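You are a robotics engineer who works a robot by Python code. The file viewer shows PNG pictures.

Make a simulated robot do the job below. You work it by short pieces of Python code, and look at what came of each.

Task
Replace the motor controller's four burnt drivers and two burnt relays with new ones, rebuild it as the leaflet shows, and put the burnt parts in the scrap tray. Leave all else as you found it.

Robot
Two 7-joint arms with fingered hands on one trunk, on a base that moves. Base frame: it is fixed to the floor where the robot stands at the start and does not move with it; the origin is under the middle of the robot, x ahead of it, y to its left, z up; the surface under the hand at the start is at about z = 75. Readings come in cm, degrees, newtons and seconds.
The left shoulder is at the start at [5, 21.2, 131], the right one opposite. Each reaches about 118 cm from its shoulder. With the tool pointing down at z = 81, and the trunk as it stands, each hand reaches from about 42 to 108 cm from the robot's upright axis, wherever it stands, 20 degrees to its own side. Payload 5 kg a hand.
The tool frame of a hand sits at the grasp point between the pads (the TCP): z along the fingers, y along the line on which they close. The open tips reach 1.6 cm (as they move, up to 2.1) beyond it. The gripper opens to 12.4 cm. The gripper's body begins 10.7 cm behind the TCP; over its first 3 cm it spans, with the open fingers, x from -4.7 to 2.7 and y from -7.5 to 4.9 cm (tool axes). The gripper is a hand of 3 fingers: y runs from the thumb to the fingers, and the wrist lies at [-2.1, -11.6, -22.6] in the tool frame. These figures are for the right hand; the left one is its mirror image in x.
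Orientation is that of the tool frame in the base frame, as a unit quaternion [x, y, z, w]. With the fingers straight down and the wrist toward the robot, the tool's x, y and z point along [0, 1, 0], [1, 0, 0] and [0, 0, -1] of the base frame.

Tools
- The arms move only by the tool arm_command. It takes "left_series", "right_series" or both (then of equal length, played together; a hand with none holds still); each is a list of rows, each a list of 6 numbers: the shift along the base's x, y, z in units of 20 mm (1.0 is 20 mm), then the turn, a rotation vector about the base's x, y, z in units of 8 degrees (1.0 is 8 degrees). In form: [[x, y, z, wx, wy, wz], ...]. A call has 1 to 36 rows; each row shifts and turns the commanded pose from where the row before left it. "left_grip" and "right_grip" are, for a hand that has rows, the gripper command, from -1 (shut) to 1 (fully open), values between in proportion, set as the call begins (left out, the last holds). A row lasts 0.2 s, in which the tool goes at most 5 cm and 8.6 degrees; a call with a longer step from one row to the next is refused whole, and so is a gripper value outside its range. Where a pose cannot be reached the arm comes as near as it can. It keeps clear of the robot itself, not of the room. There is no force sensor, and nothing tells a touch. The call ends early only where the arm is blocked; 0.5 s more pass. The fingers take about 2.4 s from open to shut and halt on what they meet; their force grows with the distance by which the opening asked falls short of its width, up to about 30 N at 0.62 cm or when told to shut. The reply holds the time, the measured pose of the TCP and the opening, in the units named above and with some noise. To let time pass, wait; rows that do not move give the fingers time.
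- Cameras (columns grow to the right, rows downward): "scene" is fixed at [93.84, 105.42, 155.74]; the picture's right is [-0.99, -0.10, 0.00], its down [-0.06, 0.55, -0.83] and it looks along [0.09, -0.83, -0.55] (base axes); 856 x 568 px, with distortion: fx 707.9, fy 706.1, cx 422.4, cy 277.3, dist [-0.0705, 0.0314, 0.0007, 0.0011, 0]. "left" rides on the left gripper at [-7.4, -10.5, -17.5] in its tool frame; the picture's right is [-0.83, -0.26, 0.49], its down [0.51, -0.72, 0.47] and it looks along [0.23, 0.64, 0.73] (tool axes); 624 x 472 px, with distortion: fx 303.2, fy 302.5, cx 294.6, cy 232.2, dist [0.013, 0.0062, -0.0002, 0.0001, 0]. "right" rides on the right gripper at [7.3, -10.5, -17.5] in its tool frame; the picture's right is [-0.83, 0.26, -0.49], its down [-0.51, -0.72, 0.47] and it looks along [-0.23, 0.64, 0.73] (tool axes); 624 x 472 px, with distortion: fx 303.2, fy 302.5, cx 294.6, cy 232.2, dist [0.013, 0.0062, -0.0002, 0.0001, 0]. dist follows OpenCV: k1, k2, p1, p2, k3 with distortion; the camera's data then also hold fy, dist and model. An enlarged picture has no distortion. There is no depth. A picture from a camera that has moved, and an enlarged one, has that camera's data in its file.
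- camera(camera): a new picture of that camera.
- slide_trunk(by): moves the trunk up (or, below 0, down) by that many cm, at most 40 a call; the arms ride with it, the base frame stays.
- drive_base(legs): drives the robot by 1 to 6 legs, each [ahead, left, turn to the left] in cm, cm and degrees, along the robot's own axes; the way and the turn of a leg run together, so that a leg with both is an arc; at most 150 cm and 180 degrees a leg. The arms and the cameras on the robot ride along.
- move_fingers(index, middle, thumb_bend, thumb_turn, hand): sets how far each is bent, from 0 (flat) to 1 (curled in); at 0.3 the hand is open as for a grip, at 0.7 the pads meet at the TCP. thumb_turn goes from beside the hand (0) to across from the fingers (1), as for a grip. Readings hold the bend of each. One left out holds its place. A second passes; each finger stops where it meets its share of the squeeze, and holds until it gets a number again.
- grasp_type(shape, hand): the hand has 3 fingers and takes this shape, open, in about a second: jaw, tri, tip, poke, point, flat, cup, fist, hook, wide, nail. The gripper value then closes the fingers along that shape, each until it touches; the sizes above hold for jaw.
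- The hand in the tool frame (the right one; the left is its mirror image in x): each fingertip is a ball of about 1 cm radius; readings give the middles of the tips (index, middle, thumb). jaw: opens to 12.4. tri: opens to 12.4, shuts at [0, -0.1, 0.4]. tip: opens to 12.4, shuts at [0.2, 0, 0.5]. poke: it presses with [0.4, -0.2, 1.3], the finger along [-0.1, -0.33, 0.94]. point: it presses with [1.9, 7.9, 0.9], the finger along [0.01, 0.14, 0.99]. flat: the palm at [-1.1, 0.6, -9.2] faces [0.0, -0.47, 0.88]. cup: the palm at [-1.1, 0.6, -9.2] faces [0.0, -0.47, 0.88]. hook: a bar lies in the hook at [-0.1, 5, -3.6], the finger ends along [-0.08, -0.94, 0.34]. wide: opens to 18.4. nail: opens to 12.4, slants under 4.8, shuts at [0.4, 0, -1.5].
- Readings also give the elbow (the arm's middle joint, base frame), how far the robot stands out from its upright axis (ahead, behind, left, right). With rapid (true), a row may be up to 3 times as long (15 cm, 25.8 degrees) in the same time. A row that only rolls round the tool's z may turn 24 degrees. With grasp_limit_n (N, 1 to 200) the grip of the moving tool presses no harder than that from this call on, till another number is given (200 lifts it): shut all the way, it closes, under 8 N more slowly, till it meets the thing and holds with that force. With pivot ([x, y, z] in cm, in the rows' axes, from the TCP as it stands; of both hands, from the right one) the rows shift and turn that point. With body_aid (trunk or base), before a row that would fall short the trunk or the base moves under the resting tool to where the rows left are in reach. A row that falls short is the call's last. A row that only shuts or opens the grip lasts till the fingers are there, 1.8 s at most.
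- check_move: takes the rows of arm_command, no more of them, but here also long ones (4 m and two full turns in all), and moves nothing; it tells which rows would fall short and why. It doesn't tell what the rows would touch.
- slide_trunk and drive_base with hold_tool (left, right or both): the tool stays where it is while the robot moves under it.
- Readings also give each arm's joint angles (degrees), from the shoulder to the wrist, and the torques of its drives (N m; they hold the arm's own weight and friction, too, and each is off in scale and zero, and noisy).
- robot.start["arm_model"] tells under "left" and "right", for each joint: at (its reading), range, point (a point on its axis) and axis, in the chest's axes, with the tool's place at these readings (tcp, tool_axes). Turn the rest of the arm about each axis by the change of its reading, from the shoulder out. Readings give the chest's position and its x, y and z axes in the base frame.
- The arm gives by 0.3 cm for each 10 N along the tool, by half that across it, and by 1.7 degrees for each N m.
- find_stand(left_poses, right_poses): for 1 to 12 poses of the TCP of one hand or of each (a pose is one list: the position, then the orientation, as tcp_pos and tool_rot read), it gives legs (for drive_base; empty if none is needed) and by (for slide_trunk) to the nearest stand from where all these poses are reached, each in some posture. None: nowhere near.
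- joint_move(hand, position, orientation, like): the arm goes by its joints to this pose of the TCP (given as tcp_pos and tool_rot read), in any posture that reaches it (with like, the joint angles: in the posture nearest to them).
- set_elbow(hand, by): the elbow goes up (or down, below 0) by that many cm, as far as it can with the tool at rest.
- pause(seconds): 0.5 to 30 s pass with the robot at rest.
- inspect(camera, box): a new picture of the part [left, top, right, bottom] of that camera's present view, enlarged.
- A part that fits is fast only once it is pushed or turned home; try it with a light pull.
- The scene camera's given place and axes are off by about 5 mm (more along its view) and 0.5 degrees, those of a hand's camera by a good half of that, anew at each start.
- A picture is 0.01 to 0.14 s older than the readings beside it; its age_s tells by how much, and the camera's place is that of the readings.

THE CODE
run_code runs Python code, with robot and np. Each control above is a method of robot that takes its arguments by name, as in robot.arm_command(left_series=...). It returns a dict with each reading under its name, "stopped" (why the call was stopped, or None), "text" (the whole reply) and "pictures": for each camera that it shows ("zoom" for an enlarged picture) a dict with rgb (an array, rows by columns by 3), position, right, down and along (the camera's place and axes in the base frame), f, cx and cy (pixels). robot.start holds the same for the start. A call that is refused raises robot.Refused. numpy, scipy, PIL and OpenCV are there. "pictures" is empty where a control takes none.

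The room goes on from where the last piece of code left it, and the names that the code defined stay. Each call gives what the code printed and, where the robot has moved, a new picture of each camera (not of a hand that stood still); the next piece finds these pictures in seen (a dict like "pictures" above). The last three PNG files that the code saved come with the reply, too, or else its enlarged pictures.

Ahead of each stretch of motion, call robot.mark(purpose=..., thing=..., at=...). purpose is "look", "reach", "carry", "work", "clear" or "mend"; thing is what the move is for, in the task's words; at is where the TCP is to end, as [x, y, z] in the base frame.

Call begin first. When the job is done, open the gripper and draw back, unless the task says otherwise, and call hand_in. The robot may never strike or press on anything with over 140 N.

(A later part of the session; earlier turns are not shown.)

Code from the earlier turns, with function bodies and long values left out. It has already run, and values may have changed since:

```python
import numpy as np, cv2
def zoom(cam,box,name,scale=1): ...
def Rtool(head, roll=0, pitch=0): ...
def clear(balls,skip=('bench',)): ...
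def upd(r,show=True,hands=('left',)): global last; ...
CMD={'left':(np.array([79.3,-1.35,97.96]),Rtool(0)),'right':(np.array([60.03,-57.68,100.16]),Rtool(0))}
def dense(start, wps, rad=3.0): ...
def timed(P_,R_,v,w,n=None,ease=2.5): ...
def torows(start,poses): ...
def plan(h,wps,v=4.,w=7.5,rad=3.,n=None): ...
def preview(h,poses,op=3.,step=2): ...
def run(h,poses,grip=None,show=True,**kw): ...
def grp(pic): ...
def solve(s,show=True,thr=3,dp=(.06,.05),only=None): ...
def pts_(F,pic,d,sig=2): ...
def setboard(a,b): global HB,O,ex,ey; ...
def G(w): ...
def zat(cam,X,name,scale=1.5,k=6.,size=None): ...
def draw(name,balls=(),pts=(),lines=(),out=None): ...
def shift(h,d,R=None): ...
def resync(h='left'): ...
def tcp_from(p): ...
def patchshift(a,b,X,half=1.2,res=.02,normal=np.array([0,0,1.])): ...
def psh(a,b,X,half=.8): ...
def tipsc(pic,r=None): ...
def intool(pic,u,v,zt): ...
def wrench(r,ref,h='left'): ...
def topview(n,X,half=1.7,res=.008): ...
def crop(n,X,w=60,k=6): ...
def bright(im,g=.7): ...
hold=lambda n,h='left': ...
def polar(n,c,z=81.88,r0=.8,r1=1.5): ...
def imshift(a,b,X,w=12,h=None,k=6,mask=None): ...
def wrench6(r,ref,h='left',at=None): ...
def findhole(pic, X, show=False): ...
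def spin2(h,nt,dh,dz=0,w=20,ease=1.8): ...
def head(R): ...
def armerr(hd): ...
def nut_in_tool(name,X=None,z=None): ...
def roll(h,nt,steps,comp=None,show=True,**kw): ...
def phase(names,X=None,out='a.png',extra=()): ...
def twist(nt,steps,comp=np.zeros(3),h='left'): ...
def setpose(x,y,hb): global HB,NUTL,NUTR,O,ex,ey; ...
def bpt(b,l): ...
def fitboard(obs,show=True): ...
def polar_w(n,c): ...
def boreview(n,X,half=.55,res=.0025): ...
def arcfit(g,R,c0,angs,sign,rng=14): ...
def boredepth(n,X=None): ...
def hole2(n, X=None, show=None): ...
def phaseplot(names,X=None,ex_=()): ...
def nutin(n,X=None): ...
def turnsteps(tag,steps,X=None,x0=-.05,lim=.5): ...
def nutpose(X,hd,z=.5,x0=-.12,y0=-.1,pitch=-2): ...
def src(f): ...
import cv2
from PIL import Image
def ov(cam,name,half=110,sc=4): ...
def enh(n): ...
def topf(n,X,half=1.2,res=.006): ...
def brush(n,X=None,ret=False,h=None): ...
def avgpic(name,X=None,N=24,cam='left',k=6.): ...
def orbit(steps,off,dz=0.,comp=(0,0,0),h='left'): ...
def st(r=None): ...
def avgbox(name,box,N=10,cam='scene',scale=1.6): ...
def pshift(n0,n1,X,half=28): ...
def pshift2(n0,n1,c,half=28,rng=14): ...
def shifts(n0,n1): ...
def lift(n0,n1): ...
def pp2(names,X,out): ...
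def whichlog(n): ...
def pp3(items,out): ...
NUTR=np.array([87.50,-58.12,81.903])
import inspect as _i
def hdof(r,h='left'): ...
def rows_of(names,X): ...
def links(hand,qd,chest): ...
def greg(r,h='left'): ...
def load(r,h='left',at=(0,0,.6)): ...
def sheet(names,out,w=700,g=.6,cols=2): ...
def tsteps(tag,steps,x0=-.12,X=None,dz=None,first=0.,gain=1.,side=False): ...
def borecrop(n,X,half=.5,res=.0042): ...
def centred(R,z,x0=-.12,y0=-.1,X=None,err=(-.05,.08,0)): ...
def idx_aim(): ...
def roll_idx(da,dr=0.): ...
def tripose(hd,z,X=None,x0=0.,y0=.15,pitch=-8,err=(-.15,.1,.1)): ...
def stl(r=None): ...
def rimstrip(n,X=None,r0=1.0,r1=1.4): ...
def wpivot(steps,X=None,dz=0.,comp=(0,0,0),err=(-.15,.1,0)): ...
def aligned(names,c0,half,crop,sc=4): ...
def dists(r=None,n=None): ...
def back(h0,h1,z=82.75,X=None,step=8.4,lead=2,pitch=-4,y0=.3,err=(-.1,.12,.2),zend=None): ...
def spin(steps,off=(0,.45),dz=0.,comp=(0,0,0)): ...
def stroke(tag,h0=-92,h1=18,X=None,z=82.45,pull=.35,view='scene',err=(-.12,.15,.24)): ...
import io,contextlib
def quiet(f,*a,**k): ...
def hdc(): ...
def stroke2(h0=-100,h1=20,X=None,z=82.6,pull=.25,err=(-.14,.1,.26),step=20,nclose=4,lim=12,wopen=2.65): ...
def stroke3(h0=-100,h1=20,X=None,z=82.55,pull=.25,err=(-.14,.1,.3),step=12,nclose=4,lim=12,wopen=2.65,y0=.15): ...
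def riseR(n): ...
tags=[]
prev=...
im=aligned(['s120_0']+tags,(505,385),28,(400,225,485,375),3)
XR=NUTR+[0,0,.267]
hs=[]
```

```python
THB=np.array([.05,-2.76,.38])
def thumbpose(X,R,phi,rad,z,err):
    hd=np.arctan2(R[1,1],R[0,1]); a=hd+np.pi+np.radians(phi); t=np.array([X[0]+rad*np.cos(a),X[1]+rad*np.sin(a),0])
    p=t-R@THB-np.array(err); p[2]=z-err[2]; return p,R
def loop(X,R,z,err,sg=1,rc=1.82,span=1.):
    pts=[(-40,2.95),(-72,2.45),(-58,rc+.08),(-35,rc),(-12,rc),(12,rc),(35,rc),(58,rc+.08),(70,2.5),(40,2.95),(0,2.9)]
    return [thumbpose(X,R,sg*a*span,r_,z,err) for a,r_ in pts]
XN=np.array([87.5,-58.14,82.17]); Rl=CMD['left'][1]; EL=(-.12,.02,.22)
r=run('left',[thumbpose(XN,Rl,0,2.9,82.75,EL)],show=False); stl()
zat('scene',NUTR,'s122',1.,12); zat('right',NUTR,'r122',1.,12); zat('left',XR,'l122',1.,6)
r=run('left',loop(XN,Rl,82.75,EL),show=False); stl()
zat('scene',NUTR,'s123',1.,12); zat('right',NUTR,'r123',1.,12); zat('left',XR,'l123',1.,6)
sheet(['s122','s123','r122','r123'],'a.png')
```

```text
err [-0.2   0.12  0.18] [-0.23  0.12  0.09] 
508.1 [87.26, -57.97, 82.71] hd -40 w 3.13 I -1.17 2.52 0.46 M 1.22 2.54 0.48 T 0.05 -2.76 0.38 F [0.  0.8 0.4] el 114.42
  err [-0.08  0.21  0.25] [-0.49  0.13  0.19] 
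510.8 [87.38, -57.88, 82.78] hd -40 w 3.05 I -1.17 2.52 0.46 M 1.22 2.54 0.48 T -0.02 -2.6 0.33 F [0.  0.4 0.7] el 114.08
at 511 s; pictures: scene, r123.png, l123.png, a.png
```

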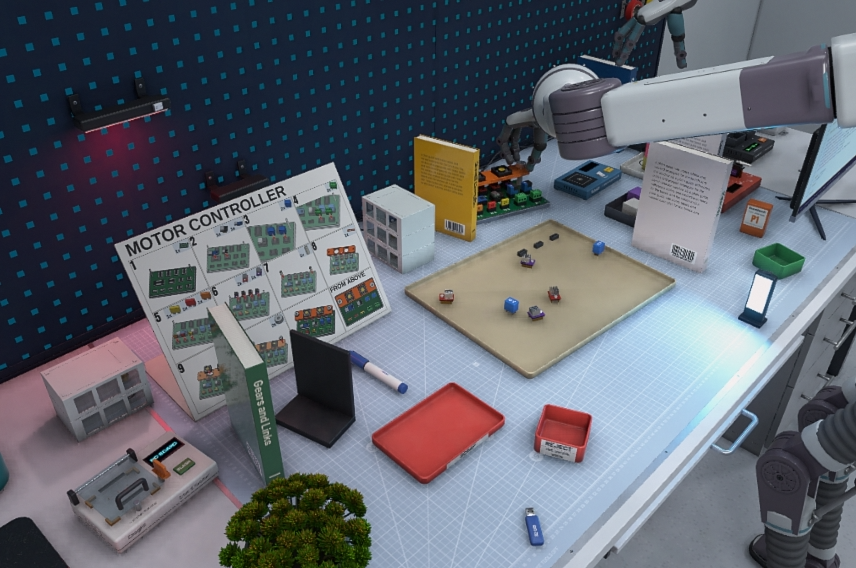

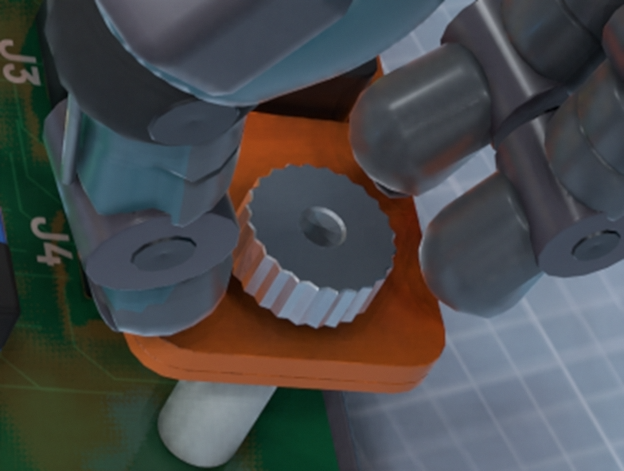

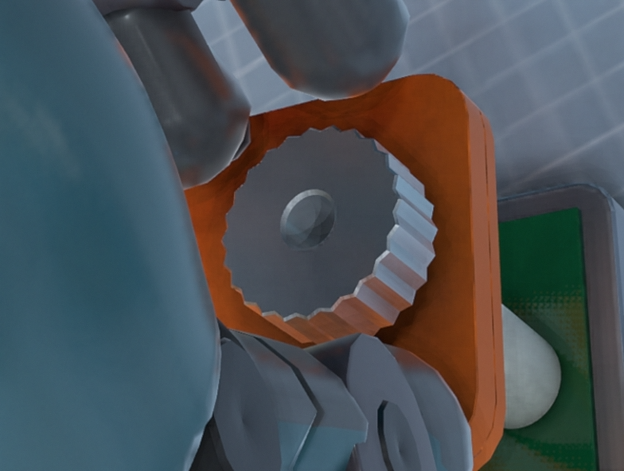

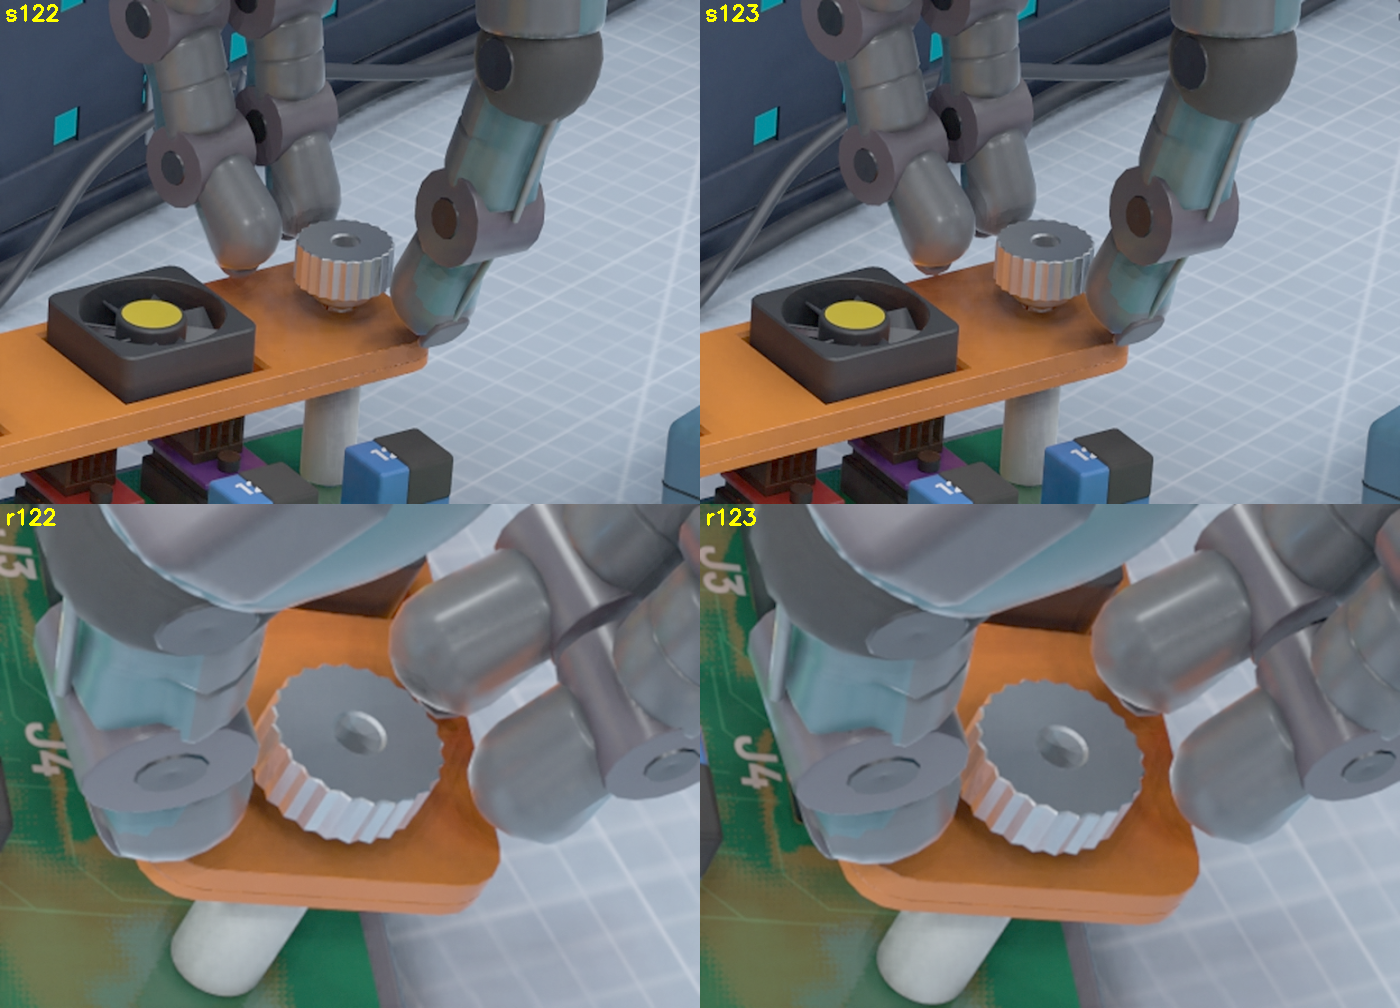

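```python
def rise2(n,ref='s122',base=.267):
    d=pshift2(ref,n,(400,470),28,30); f=pshift2(ref,n,(180,410),30,30); e=pshift2(ref,n,(420,272),16,46)
    v=base+float((.7*d[1]+.3*f[1])-e[1])/40.; print('   rise',n,round(v,3),'spacer',d,'fan',f,'nut',e); return v
rise2('s123'); rise2('s121_3')
im=aligned(['s122','s123'],(400,470),28,(340,225,500,375),4)
for y in range(0,im.shape[0],30): cv2.line(im,(0,y),(im.shape[1],y),(0,255,0),1)
Image.fromarray(im).save('a.png')
```

```text
rise s123 0.276 spacer [ 0.05 -0.  ] fan [4.12 1.12] nut [-0.06 -0.03]
   rise s121_3 0.267 spacer [-0.84  0.02] fan [-0.26  0.03] nut [1.46 0.03]
at 511 s; pictures: a.png
```

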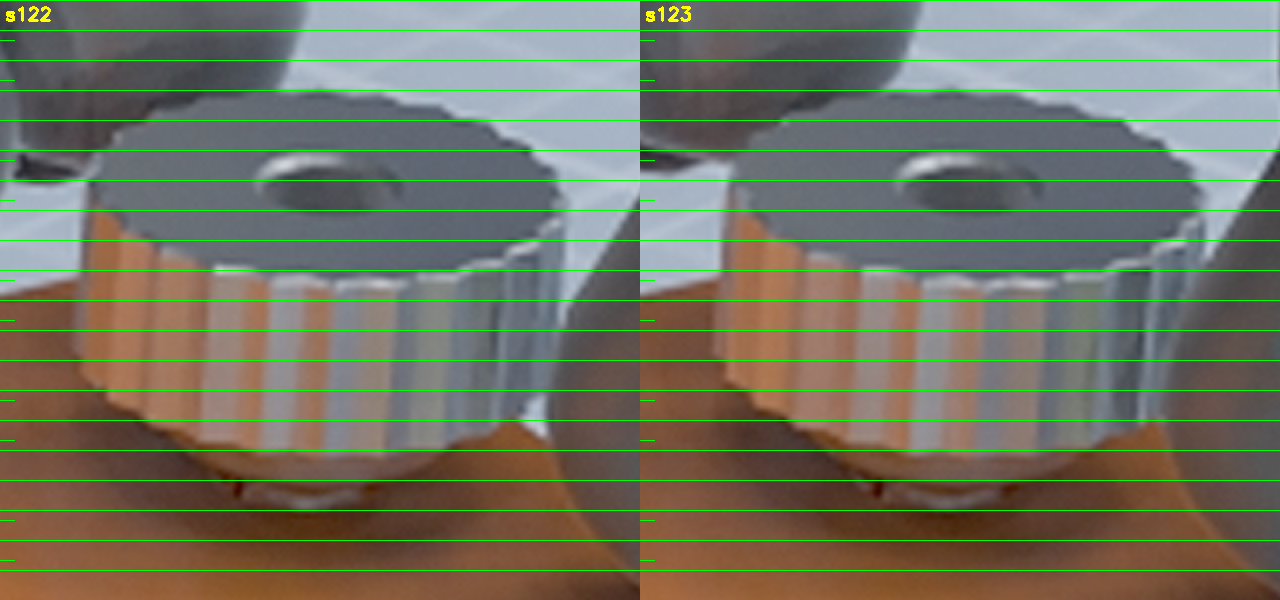

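```python
r=run('left',[thumbpose(XN,Rl,-20,2.4,82.75,EL),thumbpose(XN,Rl,-20,1.85,82.75,EL)],show=False); stl(); dists(n=XN); zat('left',XR,'l124_0',1.,6)
if load(r)[0][1]<2.5:
    r=run('left',[thumbpose(XN,Rl,-20,1.5,82.75,EL)],show=False); stl(); dists(n=XN); zat('left',XR,'l124_1',1.,6)
zat('scene',NUTR,'s124',1.,12)
```

```text
err [-0.17  0.02  0.3 ] [-0.13  0.17  0.2 ] 
511.6 [88.58, -58.33, 82.83] hd -40 w 3.22 I -1.17 2.52 0.46 M 1.22 2.54 0.48 T 0.09 -2.96 0.42 F [-0.7  2.2 -0.2] el 114.0
   dist,z I M T [(3.55, 82.55), (3.94, 82.52), (2.07, 82.21)]
  err [-0.28  0.22  0.29] [-0.13  0.17  0.2 ] 
512.3 [88.65, -58.43, 82.82] hd -40 w 3.37 I -1.17 2.52 0.46 M 1.22 2.54 0.48 T 0.01 -2.97 0.43 F [-1.4  6.1  0.5] el 114.28
   dist,z I M T [(3.67, 82.54), (4.03, 82.51), (1.94, 82.19)]
at 512 s; pictures: scene, left, l124_0.png, l124_1.png, s124.png
```

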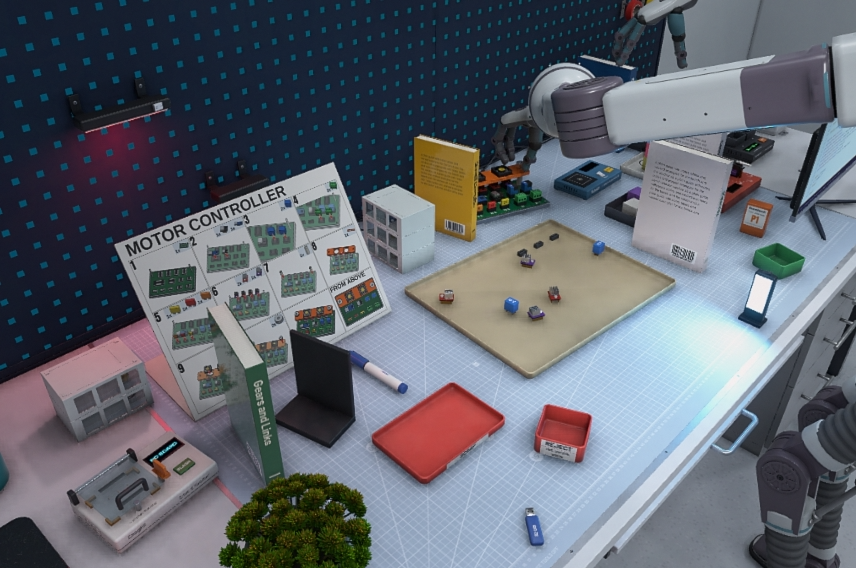

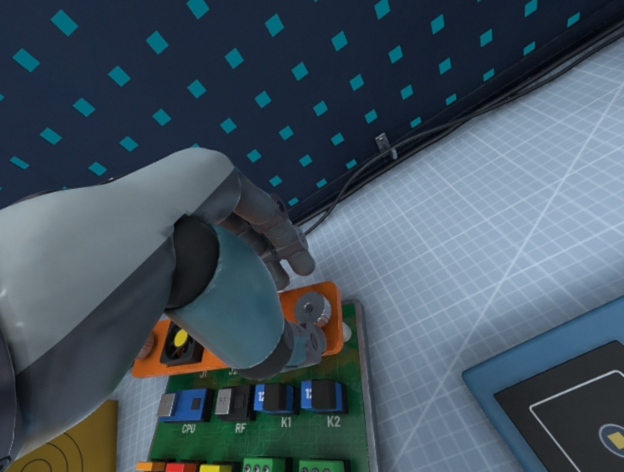

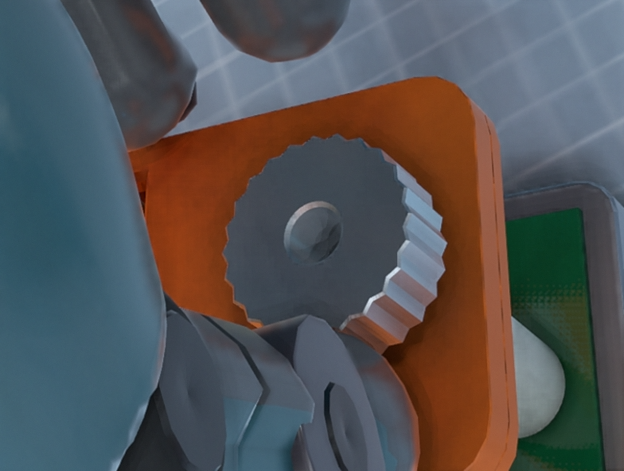

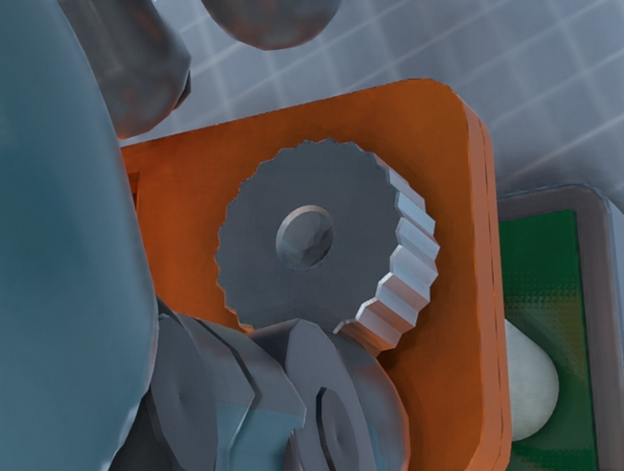

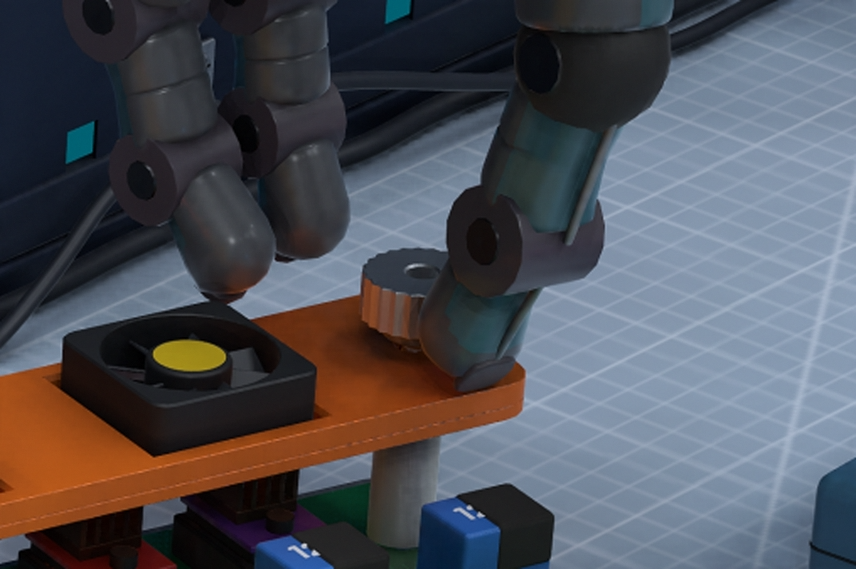

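```python
r=run('left',[thumbpose(XN,Rl,a,1.5,82.75,EL) for a in (-16,)],show=False); stl(); zat('left',XR,'l125_0',1.,6)
r=run('left',[thumbpose(XN,Rl,a,1.5,82.75,EL) for a in (-12,)],show=False); stl(); zat('left',XR,'l125_1',1.,6)
r=run('left',[thumbpose(XN,Rl,a,1.5,82.75,EL) for a in (3,18,33,48,62)],show=False); stl(); dists(n=XN); zat('left',XR,'l125_2',1.,6); zat('scene',NUTR,'s125',1.,12); rise2('s125')
def rows_z(names,X):
    rows=[]
    for n in names:
        h=hole2(n,X); im=bright(np.clip(polar(n,h,z=X[2]-.02,r0=1.05,r1=1.4),0,255),.6).copy(); cv2.putText(im,n,(5,20),0,.6,(255,255,0),2); rows.append(im)
    im=np.vstack(rows).copy()
    for x in range(0,im.shape[1],60): cv2.line(im,(x,0),(x,im.shape[0]),(0,255,0),1)
    return im
Image.fromarray(rows_z(['l122','l123','l124_0','l124_1','l125_0','l125_1','l125_2'],XN)).save('a.png')
```

```text
err [-0.22  0.36  0.22] [-0.18  0.27  0.2 ] 
513.0 [88.62, -58.35, 82.75] hd -40 w 3.14 I -1.17 2.52 0.46 M 1.22 2.54 0.48 T 0.08 -2.88 0.44 F [-2.5  7.8  1. ] el 114.6
  err [-0.33  0.49  0.03] [-0.02  0.22  0.2 ] 
513.7 [88.42, -58.28, 82.56] hd -40 w 3.09 I -1.17 2.52 0.46 M 1.22 2.54 0.48 T 0.15 -2.76 0.43 F [-4.3 10.8  1.4] el 114.67
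  err [-0.42 -0.13  0.22] [-0.39  0.18  0.35] 
515.2 [87.87, -60.64, 82.75] hd -40 w 2.85 I -1.17 2.52 0.46 M 1.22 2.54 0.48 T -0.35 -1.65 0.16 F [ 5.9  0.  -0.2] el 114.73
   dist,z I M T [(5.27, 82.48), (4.47, 82.44), (2.06, 82.47)]
   rise s125 0.319 spacer [-0.9  -0.09] fan [3.96 1.08] nut [ 2.16 -1.81]
at 515 s; pictures: scene, left, l125_2.png, s125.png, a.png
```

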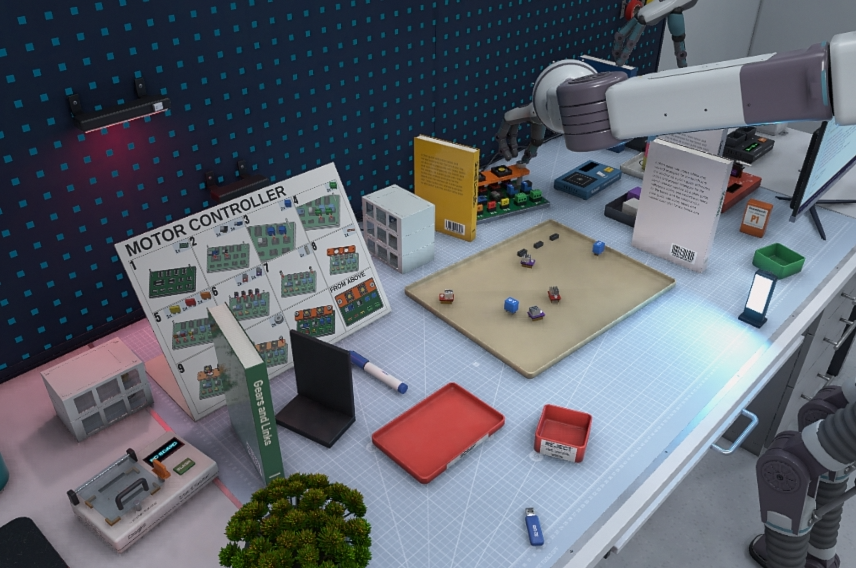

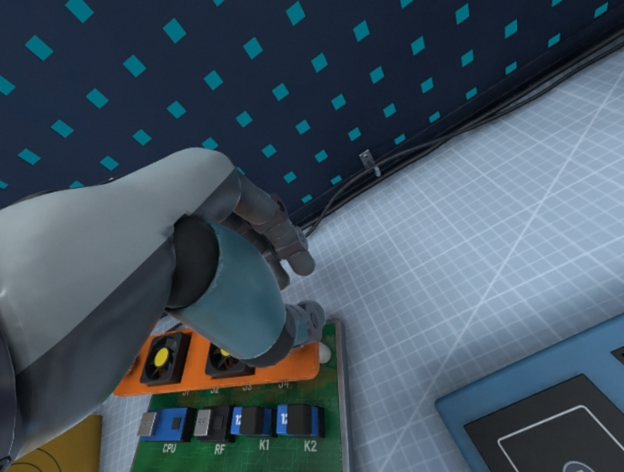

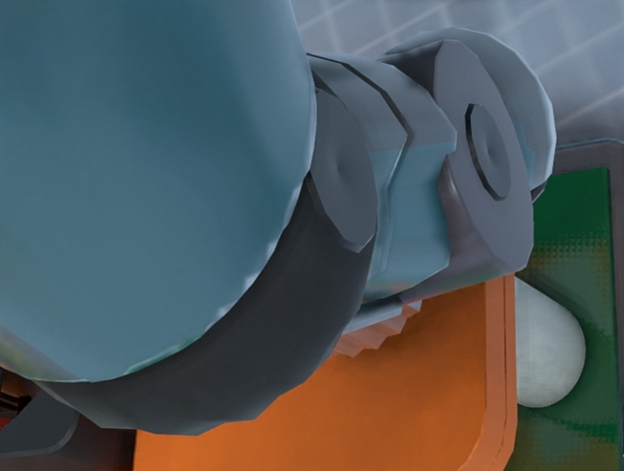

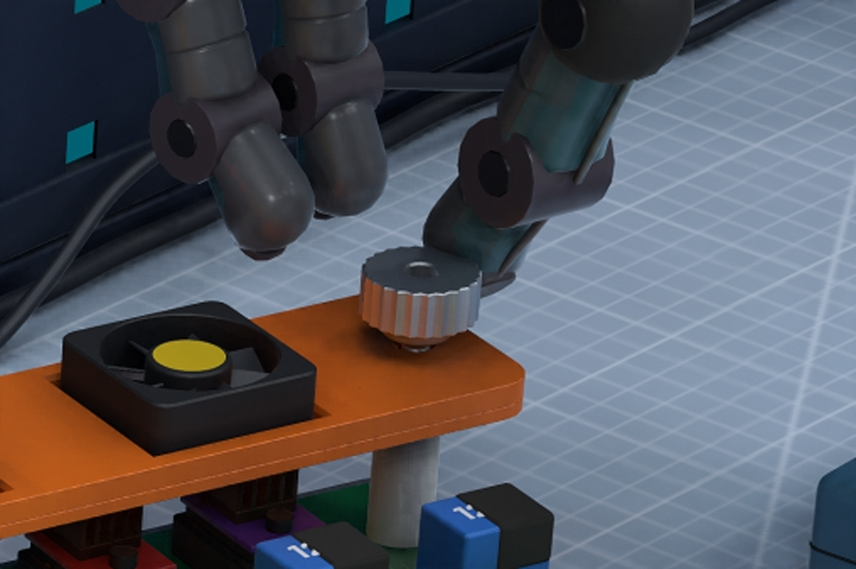

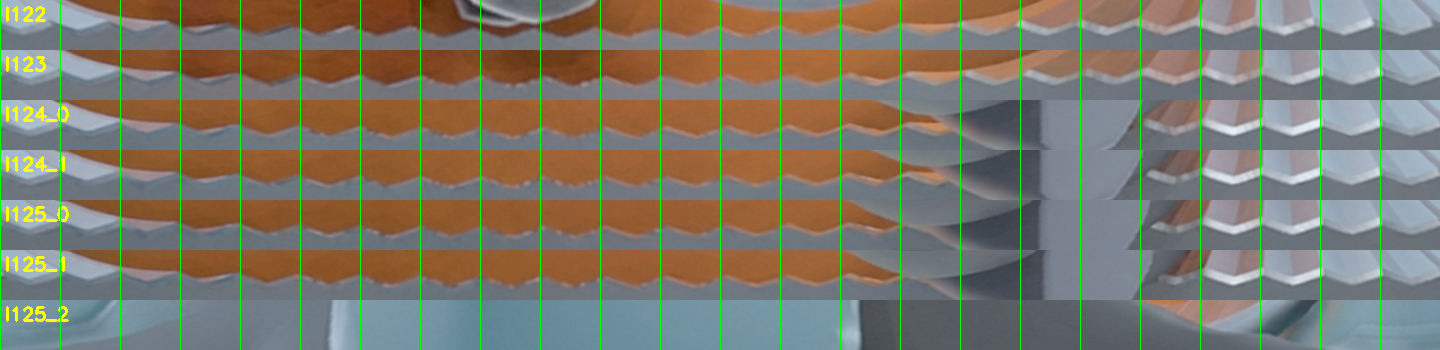

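```python
import time
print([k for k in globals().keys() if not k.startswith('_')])
print(stl())
print(last.keys())
```

```text
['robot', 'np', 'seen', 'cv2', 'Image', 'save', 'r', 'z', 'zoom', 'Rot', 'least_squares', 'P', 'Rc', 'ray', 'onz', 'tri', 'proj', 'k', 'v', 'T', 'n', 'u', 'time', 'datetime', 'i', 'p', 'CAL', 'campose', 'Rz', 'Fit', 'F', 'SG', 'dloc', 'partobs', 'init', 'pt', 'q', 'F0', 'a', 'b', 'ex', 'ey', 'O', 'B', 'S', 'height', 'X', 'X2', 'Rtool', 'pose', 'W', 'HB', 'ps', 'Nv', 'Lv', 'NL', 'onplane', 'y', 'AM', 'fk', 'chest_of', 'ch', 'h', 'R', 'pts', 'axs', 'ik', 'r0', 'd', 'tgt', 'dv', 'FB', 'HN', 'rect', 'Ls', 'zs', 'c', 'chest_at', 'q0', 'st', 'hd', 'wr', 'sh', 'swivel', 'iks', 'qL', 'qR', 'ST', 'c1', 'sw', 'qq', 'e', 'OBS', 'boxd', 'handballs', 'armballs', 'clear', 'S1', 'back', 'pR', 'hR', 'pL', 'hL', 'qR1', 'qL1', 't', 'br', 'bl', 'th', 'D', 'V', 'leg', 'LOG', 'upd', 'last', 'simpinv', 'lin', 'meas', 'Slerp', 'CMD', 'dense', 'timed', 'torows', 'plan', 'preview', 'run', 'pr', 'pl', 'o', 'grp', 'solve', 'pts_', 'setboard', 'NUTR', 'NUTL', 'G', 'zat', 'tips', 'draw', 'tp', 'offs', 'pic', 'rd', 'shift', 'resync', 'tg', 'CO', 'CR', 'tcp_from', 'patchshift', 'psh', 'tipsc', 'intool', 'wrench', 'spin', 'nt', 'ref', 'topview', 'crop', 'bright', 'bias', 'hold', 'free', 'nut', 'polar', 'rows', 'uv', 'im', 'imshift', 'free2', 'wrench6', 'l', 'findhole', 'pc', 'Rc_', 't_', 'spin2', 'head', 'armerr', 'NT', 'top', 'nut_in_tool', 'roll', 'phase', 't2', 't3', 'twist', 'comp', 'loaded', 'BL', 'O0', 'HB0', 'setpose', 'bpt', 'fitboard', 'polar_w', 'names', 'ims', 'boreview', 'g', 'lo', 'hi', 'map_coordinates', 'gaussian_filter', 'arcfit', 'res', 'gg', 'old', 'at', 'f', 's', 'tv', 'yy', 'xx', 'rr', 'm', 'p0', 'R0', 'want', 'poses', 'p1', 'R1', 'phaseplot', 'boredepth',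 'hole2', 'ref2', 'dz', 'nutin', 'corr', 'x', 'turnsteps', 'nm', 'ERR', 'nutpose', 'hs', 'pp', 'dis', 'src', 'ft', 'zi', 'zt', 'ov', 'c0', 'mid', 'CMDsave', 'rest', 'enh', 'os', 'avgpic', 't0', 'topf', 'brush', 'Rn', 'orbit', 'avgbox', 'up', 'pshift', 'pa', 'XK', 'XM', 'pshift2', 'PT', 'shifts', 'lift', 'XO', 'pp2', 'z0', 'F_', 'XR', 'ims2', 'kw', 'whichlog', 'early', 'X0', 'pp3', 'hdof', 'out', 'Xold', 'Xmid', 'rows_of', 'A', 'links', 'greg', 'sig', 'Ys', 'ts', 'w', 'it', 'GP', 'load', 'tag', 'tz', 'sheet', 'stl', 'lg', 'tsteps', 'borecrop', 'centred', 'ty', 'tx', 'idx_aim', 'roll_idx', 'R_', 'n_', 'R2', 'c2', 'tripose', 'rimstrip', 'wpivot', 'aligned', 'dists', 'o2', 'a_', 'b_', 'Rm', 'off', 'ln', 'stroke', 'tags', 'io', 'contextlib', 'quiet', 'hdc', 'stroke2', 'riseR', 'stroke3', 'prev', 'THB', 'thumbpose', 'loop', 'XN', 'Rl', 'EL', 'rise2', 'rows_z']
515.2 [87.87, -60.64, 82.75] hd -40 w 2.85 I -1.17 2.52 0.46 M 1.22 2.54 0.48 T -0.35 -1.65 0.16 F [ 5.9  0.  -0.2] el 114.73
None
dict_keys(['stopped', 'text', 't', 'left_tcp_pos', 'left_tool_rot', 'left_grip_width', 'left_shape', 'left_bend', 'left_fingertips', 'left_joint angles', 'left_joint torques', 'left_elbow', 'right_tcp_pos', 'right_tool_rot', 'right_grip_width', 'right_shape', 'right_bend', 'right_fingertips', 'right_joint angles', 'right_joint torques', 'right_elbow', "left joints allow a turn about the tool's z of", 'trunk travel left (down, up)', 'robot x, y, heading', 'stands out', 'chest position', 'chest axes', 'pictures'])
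at 515 s; pictures: none, as the robot has not moved
```

```python
import inspect as _i
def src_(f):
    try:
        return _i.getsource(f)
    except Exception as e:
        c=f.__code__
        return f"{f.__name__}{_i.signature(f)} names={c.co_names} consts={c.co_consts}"
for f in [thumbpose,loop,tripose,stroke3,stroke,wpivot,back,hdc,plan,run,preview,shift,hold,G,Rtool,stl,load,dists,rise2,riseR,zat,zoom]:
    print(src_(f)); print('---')
```

```text
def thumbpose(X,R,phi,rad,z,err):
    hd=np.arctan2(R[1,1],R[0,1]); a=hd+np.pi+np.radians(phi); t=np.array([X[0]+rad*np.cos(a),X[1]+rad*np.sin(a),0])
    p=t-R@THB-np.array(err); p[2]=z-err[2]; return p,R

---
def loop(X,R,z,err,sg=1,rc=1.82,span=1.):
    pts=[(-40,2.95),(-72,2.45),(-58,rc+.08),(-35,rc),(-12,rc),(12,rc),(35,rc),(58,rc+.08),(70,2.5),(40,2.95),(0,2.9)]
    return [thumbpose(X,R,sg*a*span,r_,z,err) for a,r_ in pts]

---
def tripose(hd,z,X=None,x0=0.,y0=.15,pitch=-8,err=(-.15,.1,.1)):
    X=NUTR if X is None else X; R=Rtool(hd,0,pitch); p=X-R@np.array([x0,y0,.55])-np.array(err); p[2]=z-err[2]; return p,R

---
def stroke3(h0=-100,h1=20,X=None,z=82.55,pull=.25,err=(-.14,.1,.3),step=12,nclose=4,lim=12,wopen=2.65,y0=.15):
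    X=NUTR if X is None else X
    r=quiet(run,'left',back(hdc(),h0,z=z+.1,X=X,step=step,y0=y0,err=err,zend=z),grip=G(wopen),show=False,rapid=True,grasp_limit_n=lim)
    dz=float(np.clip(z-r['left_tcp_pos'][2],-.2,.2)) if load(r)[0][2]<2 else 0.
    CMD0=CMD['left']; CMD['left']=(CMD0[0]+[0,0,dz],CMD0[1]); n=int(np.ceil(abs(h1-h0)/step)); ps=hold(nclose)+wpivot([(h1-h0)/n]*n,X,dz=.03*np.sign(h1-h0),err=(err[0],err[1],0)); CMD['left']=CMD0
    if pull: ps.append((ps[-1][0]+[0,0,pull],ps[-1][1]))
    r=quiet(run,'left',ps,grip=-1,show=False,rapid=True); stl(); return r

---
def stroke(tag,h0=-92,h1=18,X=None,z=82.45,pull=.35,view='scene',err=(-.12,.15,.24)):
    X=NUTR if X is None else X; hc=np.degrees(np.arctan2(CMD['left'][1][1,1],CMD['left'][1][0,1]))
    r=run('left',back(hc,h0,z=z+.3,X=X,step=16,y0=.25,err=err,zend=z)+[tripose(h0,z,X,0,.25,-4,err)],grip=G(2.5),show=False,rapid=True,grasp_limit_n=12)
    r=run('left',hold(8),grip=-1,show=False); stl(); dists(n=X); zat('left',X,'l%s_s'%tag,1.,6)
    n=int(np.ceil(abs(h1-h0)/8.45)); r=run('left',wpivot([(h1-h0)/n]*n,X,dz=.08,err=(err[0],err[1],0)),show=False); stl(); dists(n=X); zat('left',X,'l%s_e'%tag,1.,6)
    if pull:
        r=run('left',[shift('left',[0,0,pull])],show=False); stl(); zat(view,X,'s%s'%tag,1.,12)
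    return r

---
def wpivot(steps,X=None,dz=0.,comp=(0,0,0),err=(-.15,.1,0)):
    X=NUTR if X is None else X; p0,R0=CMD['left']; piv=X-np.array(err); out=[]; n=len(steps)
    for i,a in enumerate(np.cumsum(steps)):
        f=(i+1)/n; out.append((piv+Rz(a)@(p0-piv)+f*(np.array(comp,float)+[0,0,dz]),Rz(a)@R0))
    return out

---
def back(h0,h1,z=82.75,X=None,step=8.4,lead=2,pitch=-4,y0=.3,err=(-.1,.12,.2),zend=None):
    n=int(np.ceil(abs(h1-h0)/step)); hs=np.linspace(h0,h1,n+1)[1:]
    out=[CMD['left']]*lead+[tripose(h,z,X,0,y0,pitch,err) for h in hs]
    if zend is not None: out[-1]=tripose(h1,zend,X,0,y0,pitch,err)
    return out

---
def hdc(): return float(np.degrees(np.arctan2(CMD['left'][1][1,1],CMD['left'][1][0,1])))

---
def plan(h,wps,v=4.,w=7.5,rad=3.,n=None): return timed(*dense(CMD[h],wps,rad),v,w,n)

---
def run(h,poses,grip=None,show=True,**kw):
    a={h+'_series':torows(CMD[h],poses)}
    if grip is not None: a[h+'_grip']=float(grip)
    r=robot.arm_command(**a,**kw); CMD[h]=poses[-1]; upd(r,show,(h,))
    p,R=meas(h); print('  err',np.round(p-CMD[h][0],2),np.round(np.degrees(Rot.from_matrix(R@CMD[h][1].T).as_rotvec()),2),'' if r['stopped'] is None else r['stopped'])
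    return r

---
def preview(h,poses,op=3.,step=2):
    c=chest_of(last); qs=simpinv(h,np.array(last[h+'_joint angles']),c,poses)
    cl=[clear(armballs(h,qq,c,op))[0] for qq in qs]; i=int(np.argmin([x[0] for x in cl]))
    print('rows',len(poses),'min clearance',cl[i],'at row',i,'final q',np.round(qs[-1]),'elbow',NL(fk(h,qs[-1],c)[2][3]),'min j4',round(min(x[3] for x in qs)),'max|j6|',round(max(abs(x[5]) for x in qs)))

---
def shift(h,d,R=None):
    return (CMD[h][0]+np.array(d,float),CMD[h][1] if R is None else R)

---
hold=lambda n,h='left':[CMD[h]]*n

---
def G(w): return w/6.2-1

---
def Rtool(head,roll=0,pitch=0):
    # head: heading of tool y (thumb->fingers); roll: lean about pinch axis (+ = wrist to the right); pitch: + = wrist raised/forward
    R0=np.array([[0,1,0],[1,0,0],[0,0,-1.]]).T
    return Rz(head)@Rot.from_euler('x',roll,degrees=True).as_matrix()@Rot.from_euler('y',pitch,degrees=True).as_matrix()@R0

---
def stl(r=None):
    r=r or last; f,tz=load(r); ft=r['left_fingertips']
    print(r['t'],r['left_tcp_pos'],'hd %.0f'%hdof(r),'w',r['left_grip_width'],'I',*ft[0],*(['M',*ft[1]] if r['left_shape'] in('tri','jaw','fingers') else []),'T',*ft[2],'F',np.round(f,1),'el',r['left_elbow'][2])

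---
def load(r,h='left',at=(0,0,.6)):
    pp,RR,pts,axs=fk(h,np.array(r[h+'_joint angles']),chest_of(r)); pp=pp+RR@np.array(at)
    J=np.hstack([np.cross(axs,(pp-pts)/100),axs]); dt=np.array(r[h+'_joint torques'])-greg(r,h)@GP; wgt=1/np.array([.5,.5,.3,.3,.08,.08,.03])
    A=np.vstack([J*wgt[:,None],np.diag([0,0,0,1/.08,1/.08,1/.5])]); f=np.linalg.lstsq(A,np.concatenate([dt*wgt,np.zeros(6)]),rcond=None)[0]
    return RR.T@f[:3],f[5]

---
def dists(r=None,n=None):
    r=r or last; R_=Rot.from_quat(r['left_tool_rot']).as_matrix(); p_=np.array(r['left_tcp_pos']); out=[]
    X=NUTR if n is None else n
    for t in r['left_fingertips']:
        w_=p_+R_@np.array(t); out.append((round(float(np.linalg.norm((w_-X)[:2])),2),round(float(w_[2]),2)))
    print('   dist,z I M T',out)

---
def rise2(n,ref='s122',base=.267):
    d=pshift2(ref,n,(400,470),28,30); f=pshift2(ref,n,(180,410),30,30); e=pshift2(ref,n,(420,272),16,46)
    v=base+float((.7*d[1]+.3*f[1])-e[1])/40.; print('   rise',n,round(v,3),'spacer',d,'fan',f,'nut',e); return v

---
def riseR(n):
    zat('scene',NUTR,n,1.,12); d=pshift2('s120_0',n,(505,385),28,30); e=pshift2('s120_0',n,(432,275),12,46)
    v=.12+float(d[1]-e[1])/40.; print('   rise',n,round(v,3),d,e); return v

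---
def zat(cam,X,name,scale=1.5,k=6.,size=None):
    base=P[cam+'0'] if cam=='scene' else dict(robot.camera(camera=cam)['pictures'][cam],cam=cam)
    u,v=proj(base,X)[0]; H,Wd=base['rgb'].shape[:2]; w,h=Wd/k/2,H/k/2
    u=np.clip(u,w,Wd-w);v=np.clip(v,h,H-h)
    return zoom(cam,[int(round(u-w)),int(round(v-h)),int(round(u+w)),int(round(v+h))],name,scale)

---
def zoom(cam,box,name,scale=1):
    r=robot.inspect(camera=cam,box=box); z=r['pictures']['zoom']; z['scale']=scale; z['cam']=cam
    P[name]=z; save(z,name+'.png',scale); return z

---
at 515 s; pictures: none, as the robot has not moved
```

```python
t0=time.time()
robot.mark(purpose='work',thing='right thumb nut',at=[87.5,-58.1,82.6])
ps=[thumbpose(XN,Rl,a,r_,82.75,EL) for a,r_ in [(68,2.4),(38,2.75)]]+[tripose(-44,82.7,XN,0,.15,-4,(-.14,.1,.25))]
r=quiet(run,'left',ps,grip=G(2.9),show=False); stl()
r=stroke3(-100,20,XN,z=82.6); dists(n=XN); riseR('s130')
print(time.time()-t0)
```

```text
516.3 [87.49, -58.01, 82.61] hd -44 w 3.07 I -1.18 2.36 0.48 M 1.25 2.51 0.56 T 0.19 -2.73 0.42 F [-0.3  0.5 -0.1] el 114.86
522.5 [87.38, -58.28, 82.73] hd 20 w 1.55 I -1.16 1.62 0.46 M 1.21 1.74 0.42 T 0.11 -1.83 0.27 F [-0.8  3.6 -2.9] el 112.98
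   dist,z I M T [(1.94, 82.38), (1.96, 82.43), (1.97, 82.34)]
   rise s130 0.336 [-0.77 -0.19] [-0.76 -8.81]
30.494049072265625
at 523 s; pictures: scene, left, s130.png
```

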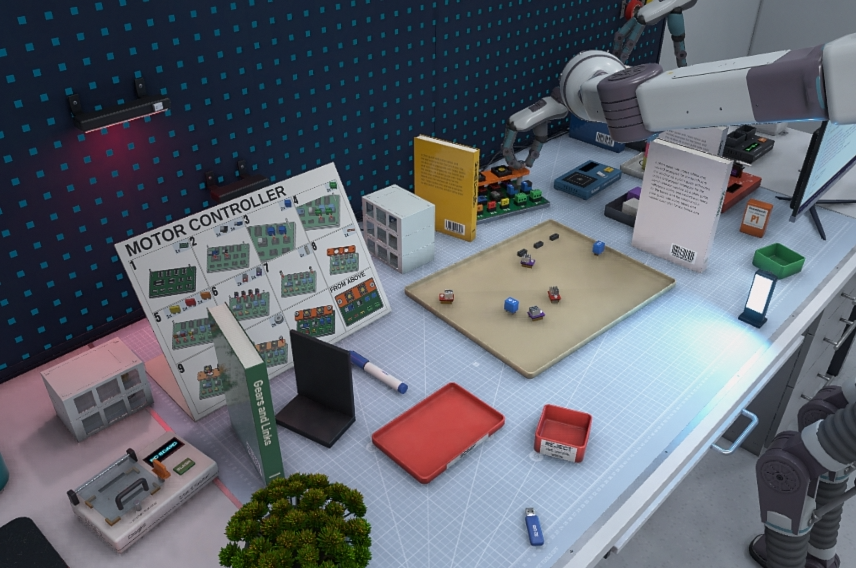

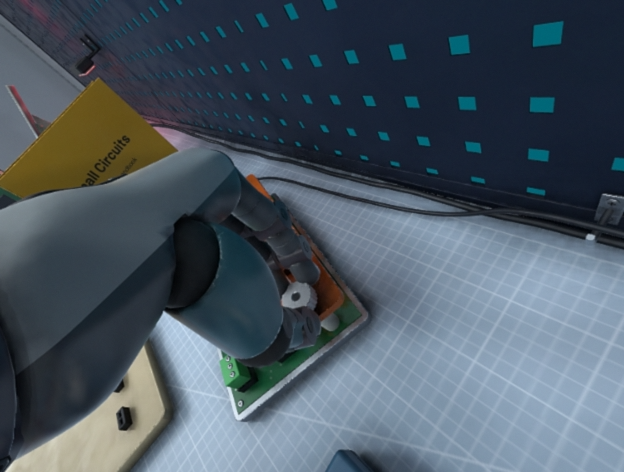

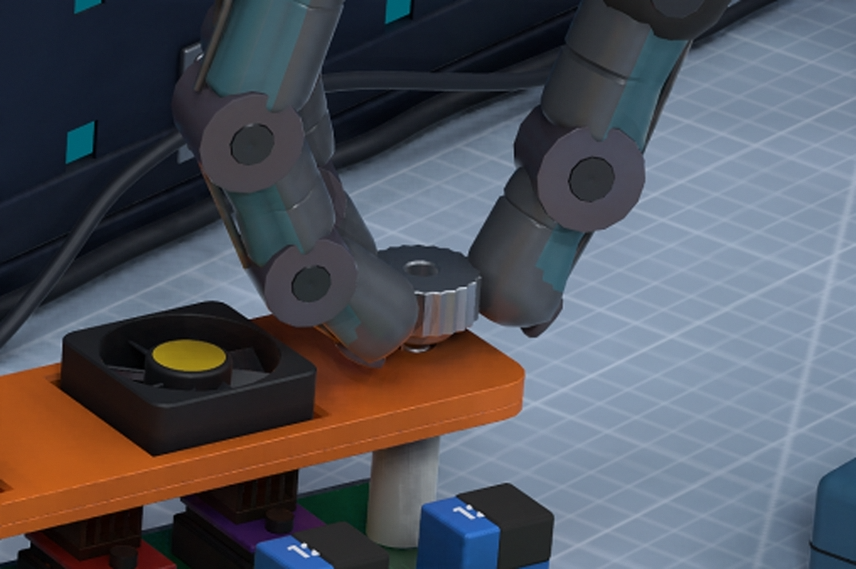

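```python
def stroke4(h0=-100,h1=20,X=None,z=82.6,pull=.25,err=(-.14,.1,.3),step=8.45,nclose=4,lim=12,wopen=2.65,y0=.15,pitch=-4,lead=2,dzs=.03,show=True):
    X=NUTR if X is None else X
    r=quiet(run,'left',back(hdc(),h0,z=z+.1,X=X,step=step,y0=y0,err=err,zend=z,lead=lead,pitch=pitch),grip=G(wopen),show=False,grasp_limit_n=lim)
    if r['stopped']: print('STOP',r['stopped']); return r
    dz=float(np.clip(z-r['left_tcp_pos'][2],-.2,.2)) if load(r)[0][2]<2 else 0.
    CMD0=CMD['left']; CMD['left']=(CMD0[0]+[0,0,dz],CMD0[1]); n=int(np.ceil(abs(h1-h0)/step)); ps=hold(nclose)+wpivot([(h1-h0)/n]*n,X,dz=dzs*np.sign(h1-h0),err=(err[0],err[1],0)); CMD['left']=CMD0
    if pull: ps.append((ps[-1][0]+[0,0,pull],ps[-1][1]))
    r=quiet(run,'left',ps,grip=-1,show=False)
    if r['stopped']: print('STOP',r['stopped'])
    if show: stl()
    return r
t0=time.time()
for i in range(4):
    r=stroke4(-100,20,XN,z=82.6); v=riseR('s13%d'%(i+1))
    if r['stopped'] or load(r)[0][2]>-1.3 or r['left_elbow'][2]<109: break
print(time.time()-t0)
```

```text
532.3 [87.33, -58.17, 82.54] hd 20 w 1.58 I -1.3 1.64 0.53 M 1.28 1.62 0.5 T -0.1 -1.87 0.26 F [ 6.2  3.2 -2.7] el 114.01
   rise s131 0.368 [-0.84 -0.17] [  0.09 -10.1 ]
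542.2 [87.37, -58.2, 82.66] hd 20 w 1.59 I -1.33 1.48 0.51 M 1.19 1.75 0.35 T -0.1 -1.9 0.3 F [ 2.1  2.1 -1.3] el 115.92
   rise s132 0.417 [-0.85 -0.16] [  0.13 -12.04]
552.0 [87.38, -58.2, 82.73] hd 20 w 1.7 I -1.13 1.81 0.39 M 1.15 1.57 0.47 T -0.12 -1.79 0.28 F [-0.9  3.2 -1.6] el 116.04
   rise s133 0.485 [-0.84 -0.17] [ -2.89 -14.76]
561.8 [87.3, -58.3, 82.66] hd 20 w 1.82 I -1.31 1.71 0.43 M 1.3 1.66 0.45 T 0.06 -1.7 0.29 F [ 0.2  3.3 -0.9] el 116.72
   rise s134 0.466 [-0.87 -0.16] [ -1.81 -14.  ]
113.55735421180725
at 562 s; pictures: scene, s132.png, s133.png, s134.png
```

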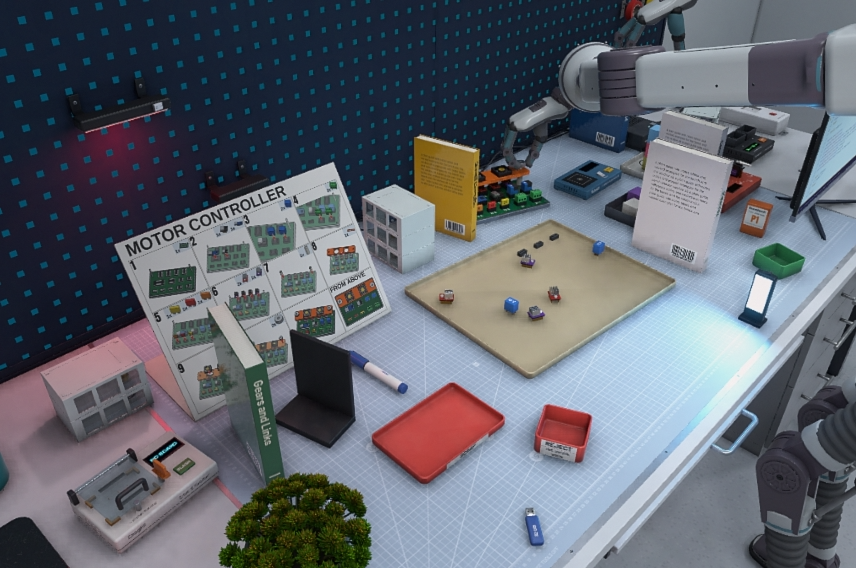

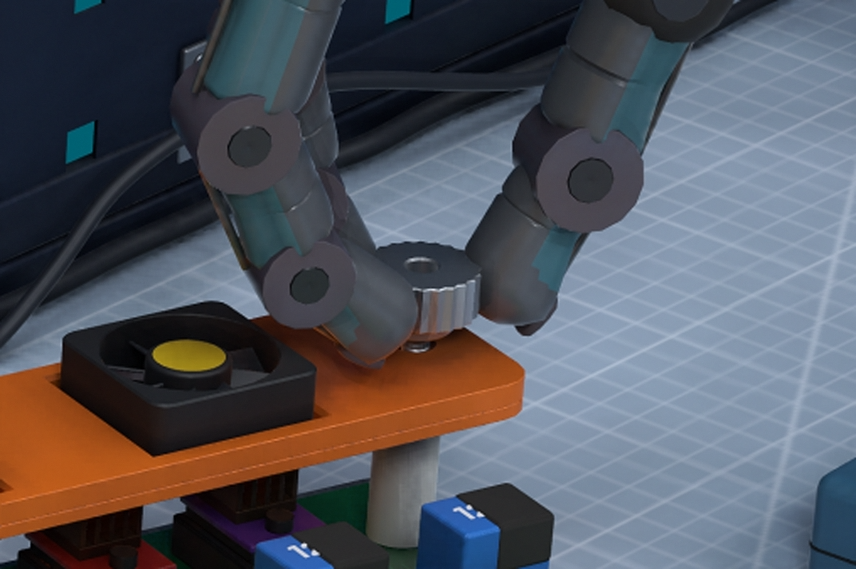

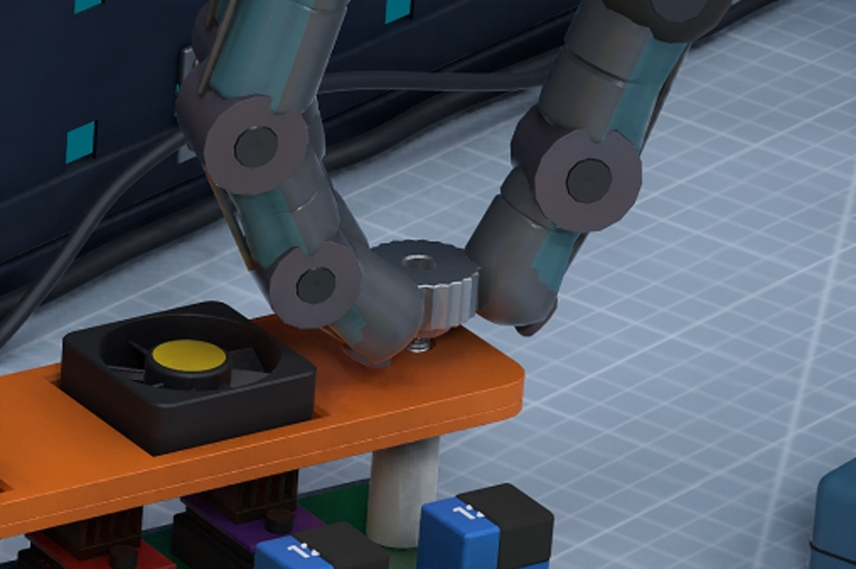

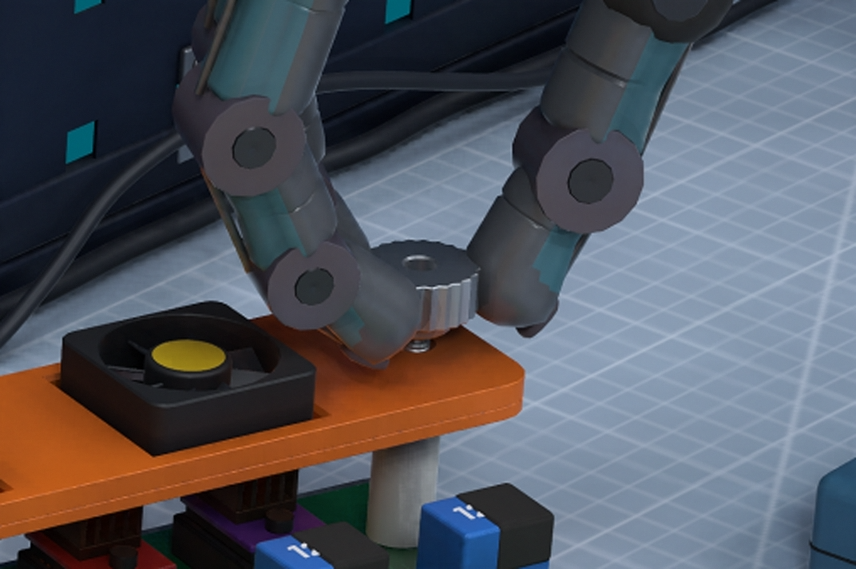

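```python
r=run('left',[shift('left',[0.05,0.05,.4])],show=False); stl(); riseR('s135')
zat('left',XN+[0,0,.6],'l135',1.,6)
```

```text
err [-0.11  0.13  0.15] [-0.22  0.01  0.13] 
562.5 [87.4, -58.12, 83.13] hd 20 w 1.82 I -1.31 1.71 0.43 M 1.3 1.66 0.45 T 0.06 -1.7 0.29 F [ 0.4  0.3 -0.9] el 117.72
   rise s135 0.97 [-0.87 -0.07] [ -7.97 -34.08]
at 563 s; pictures: scene, left, s135.png, l135.png
```

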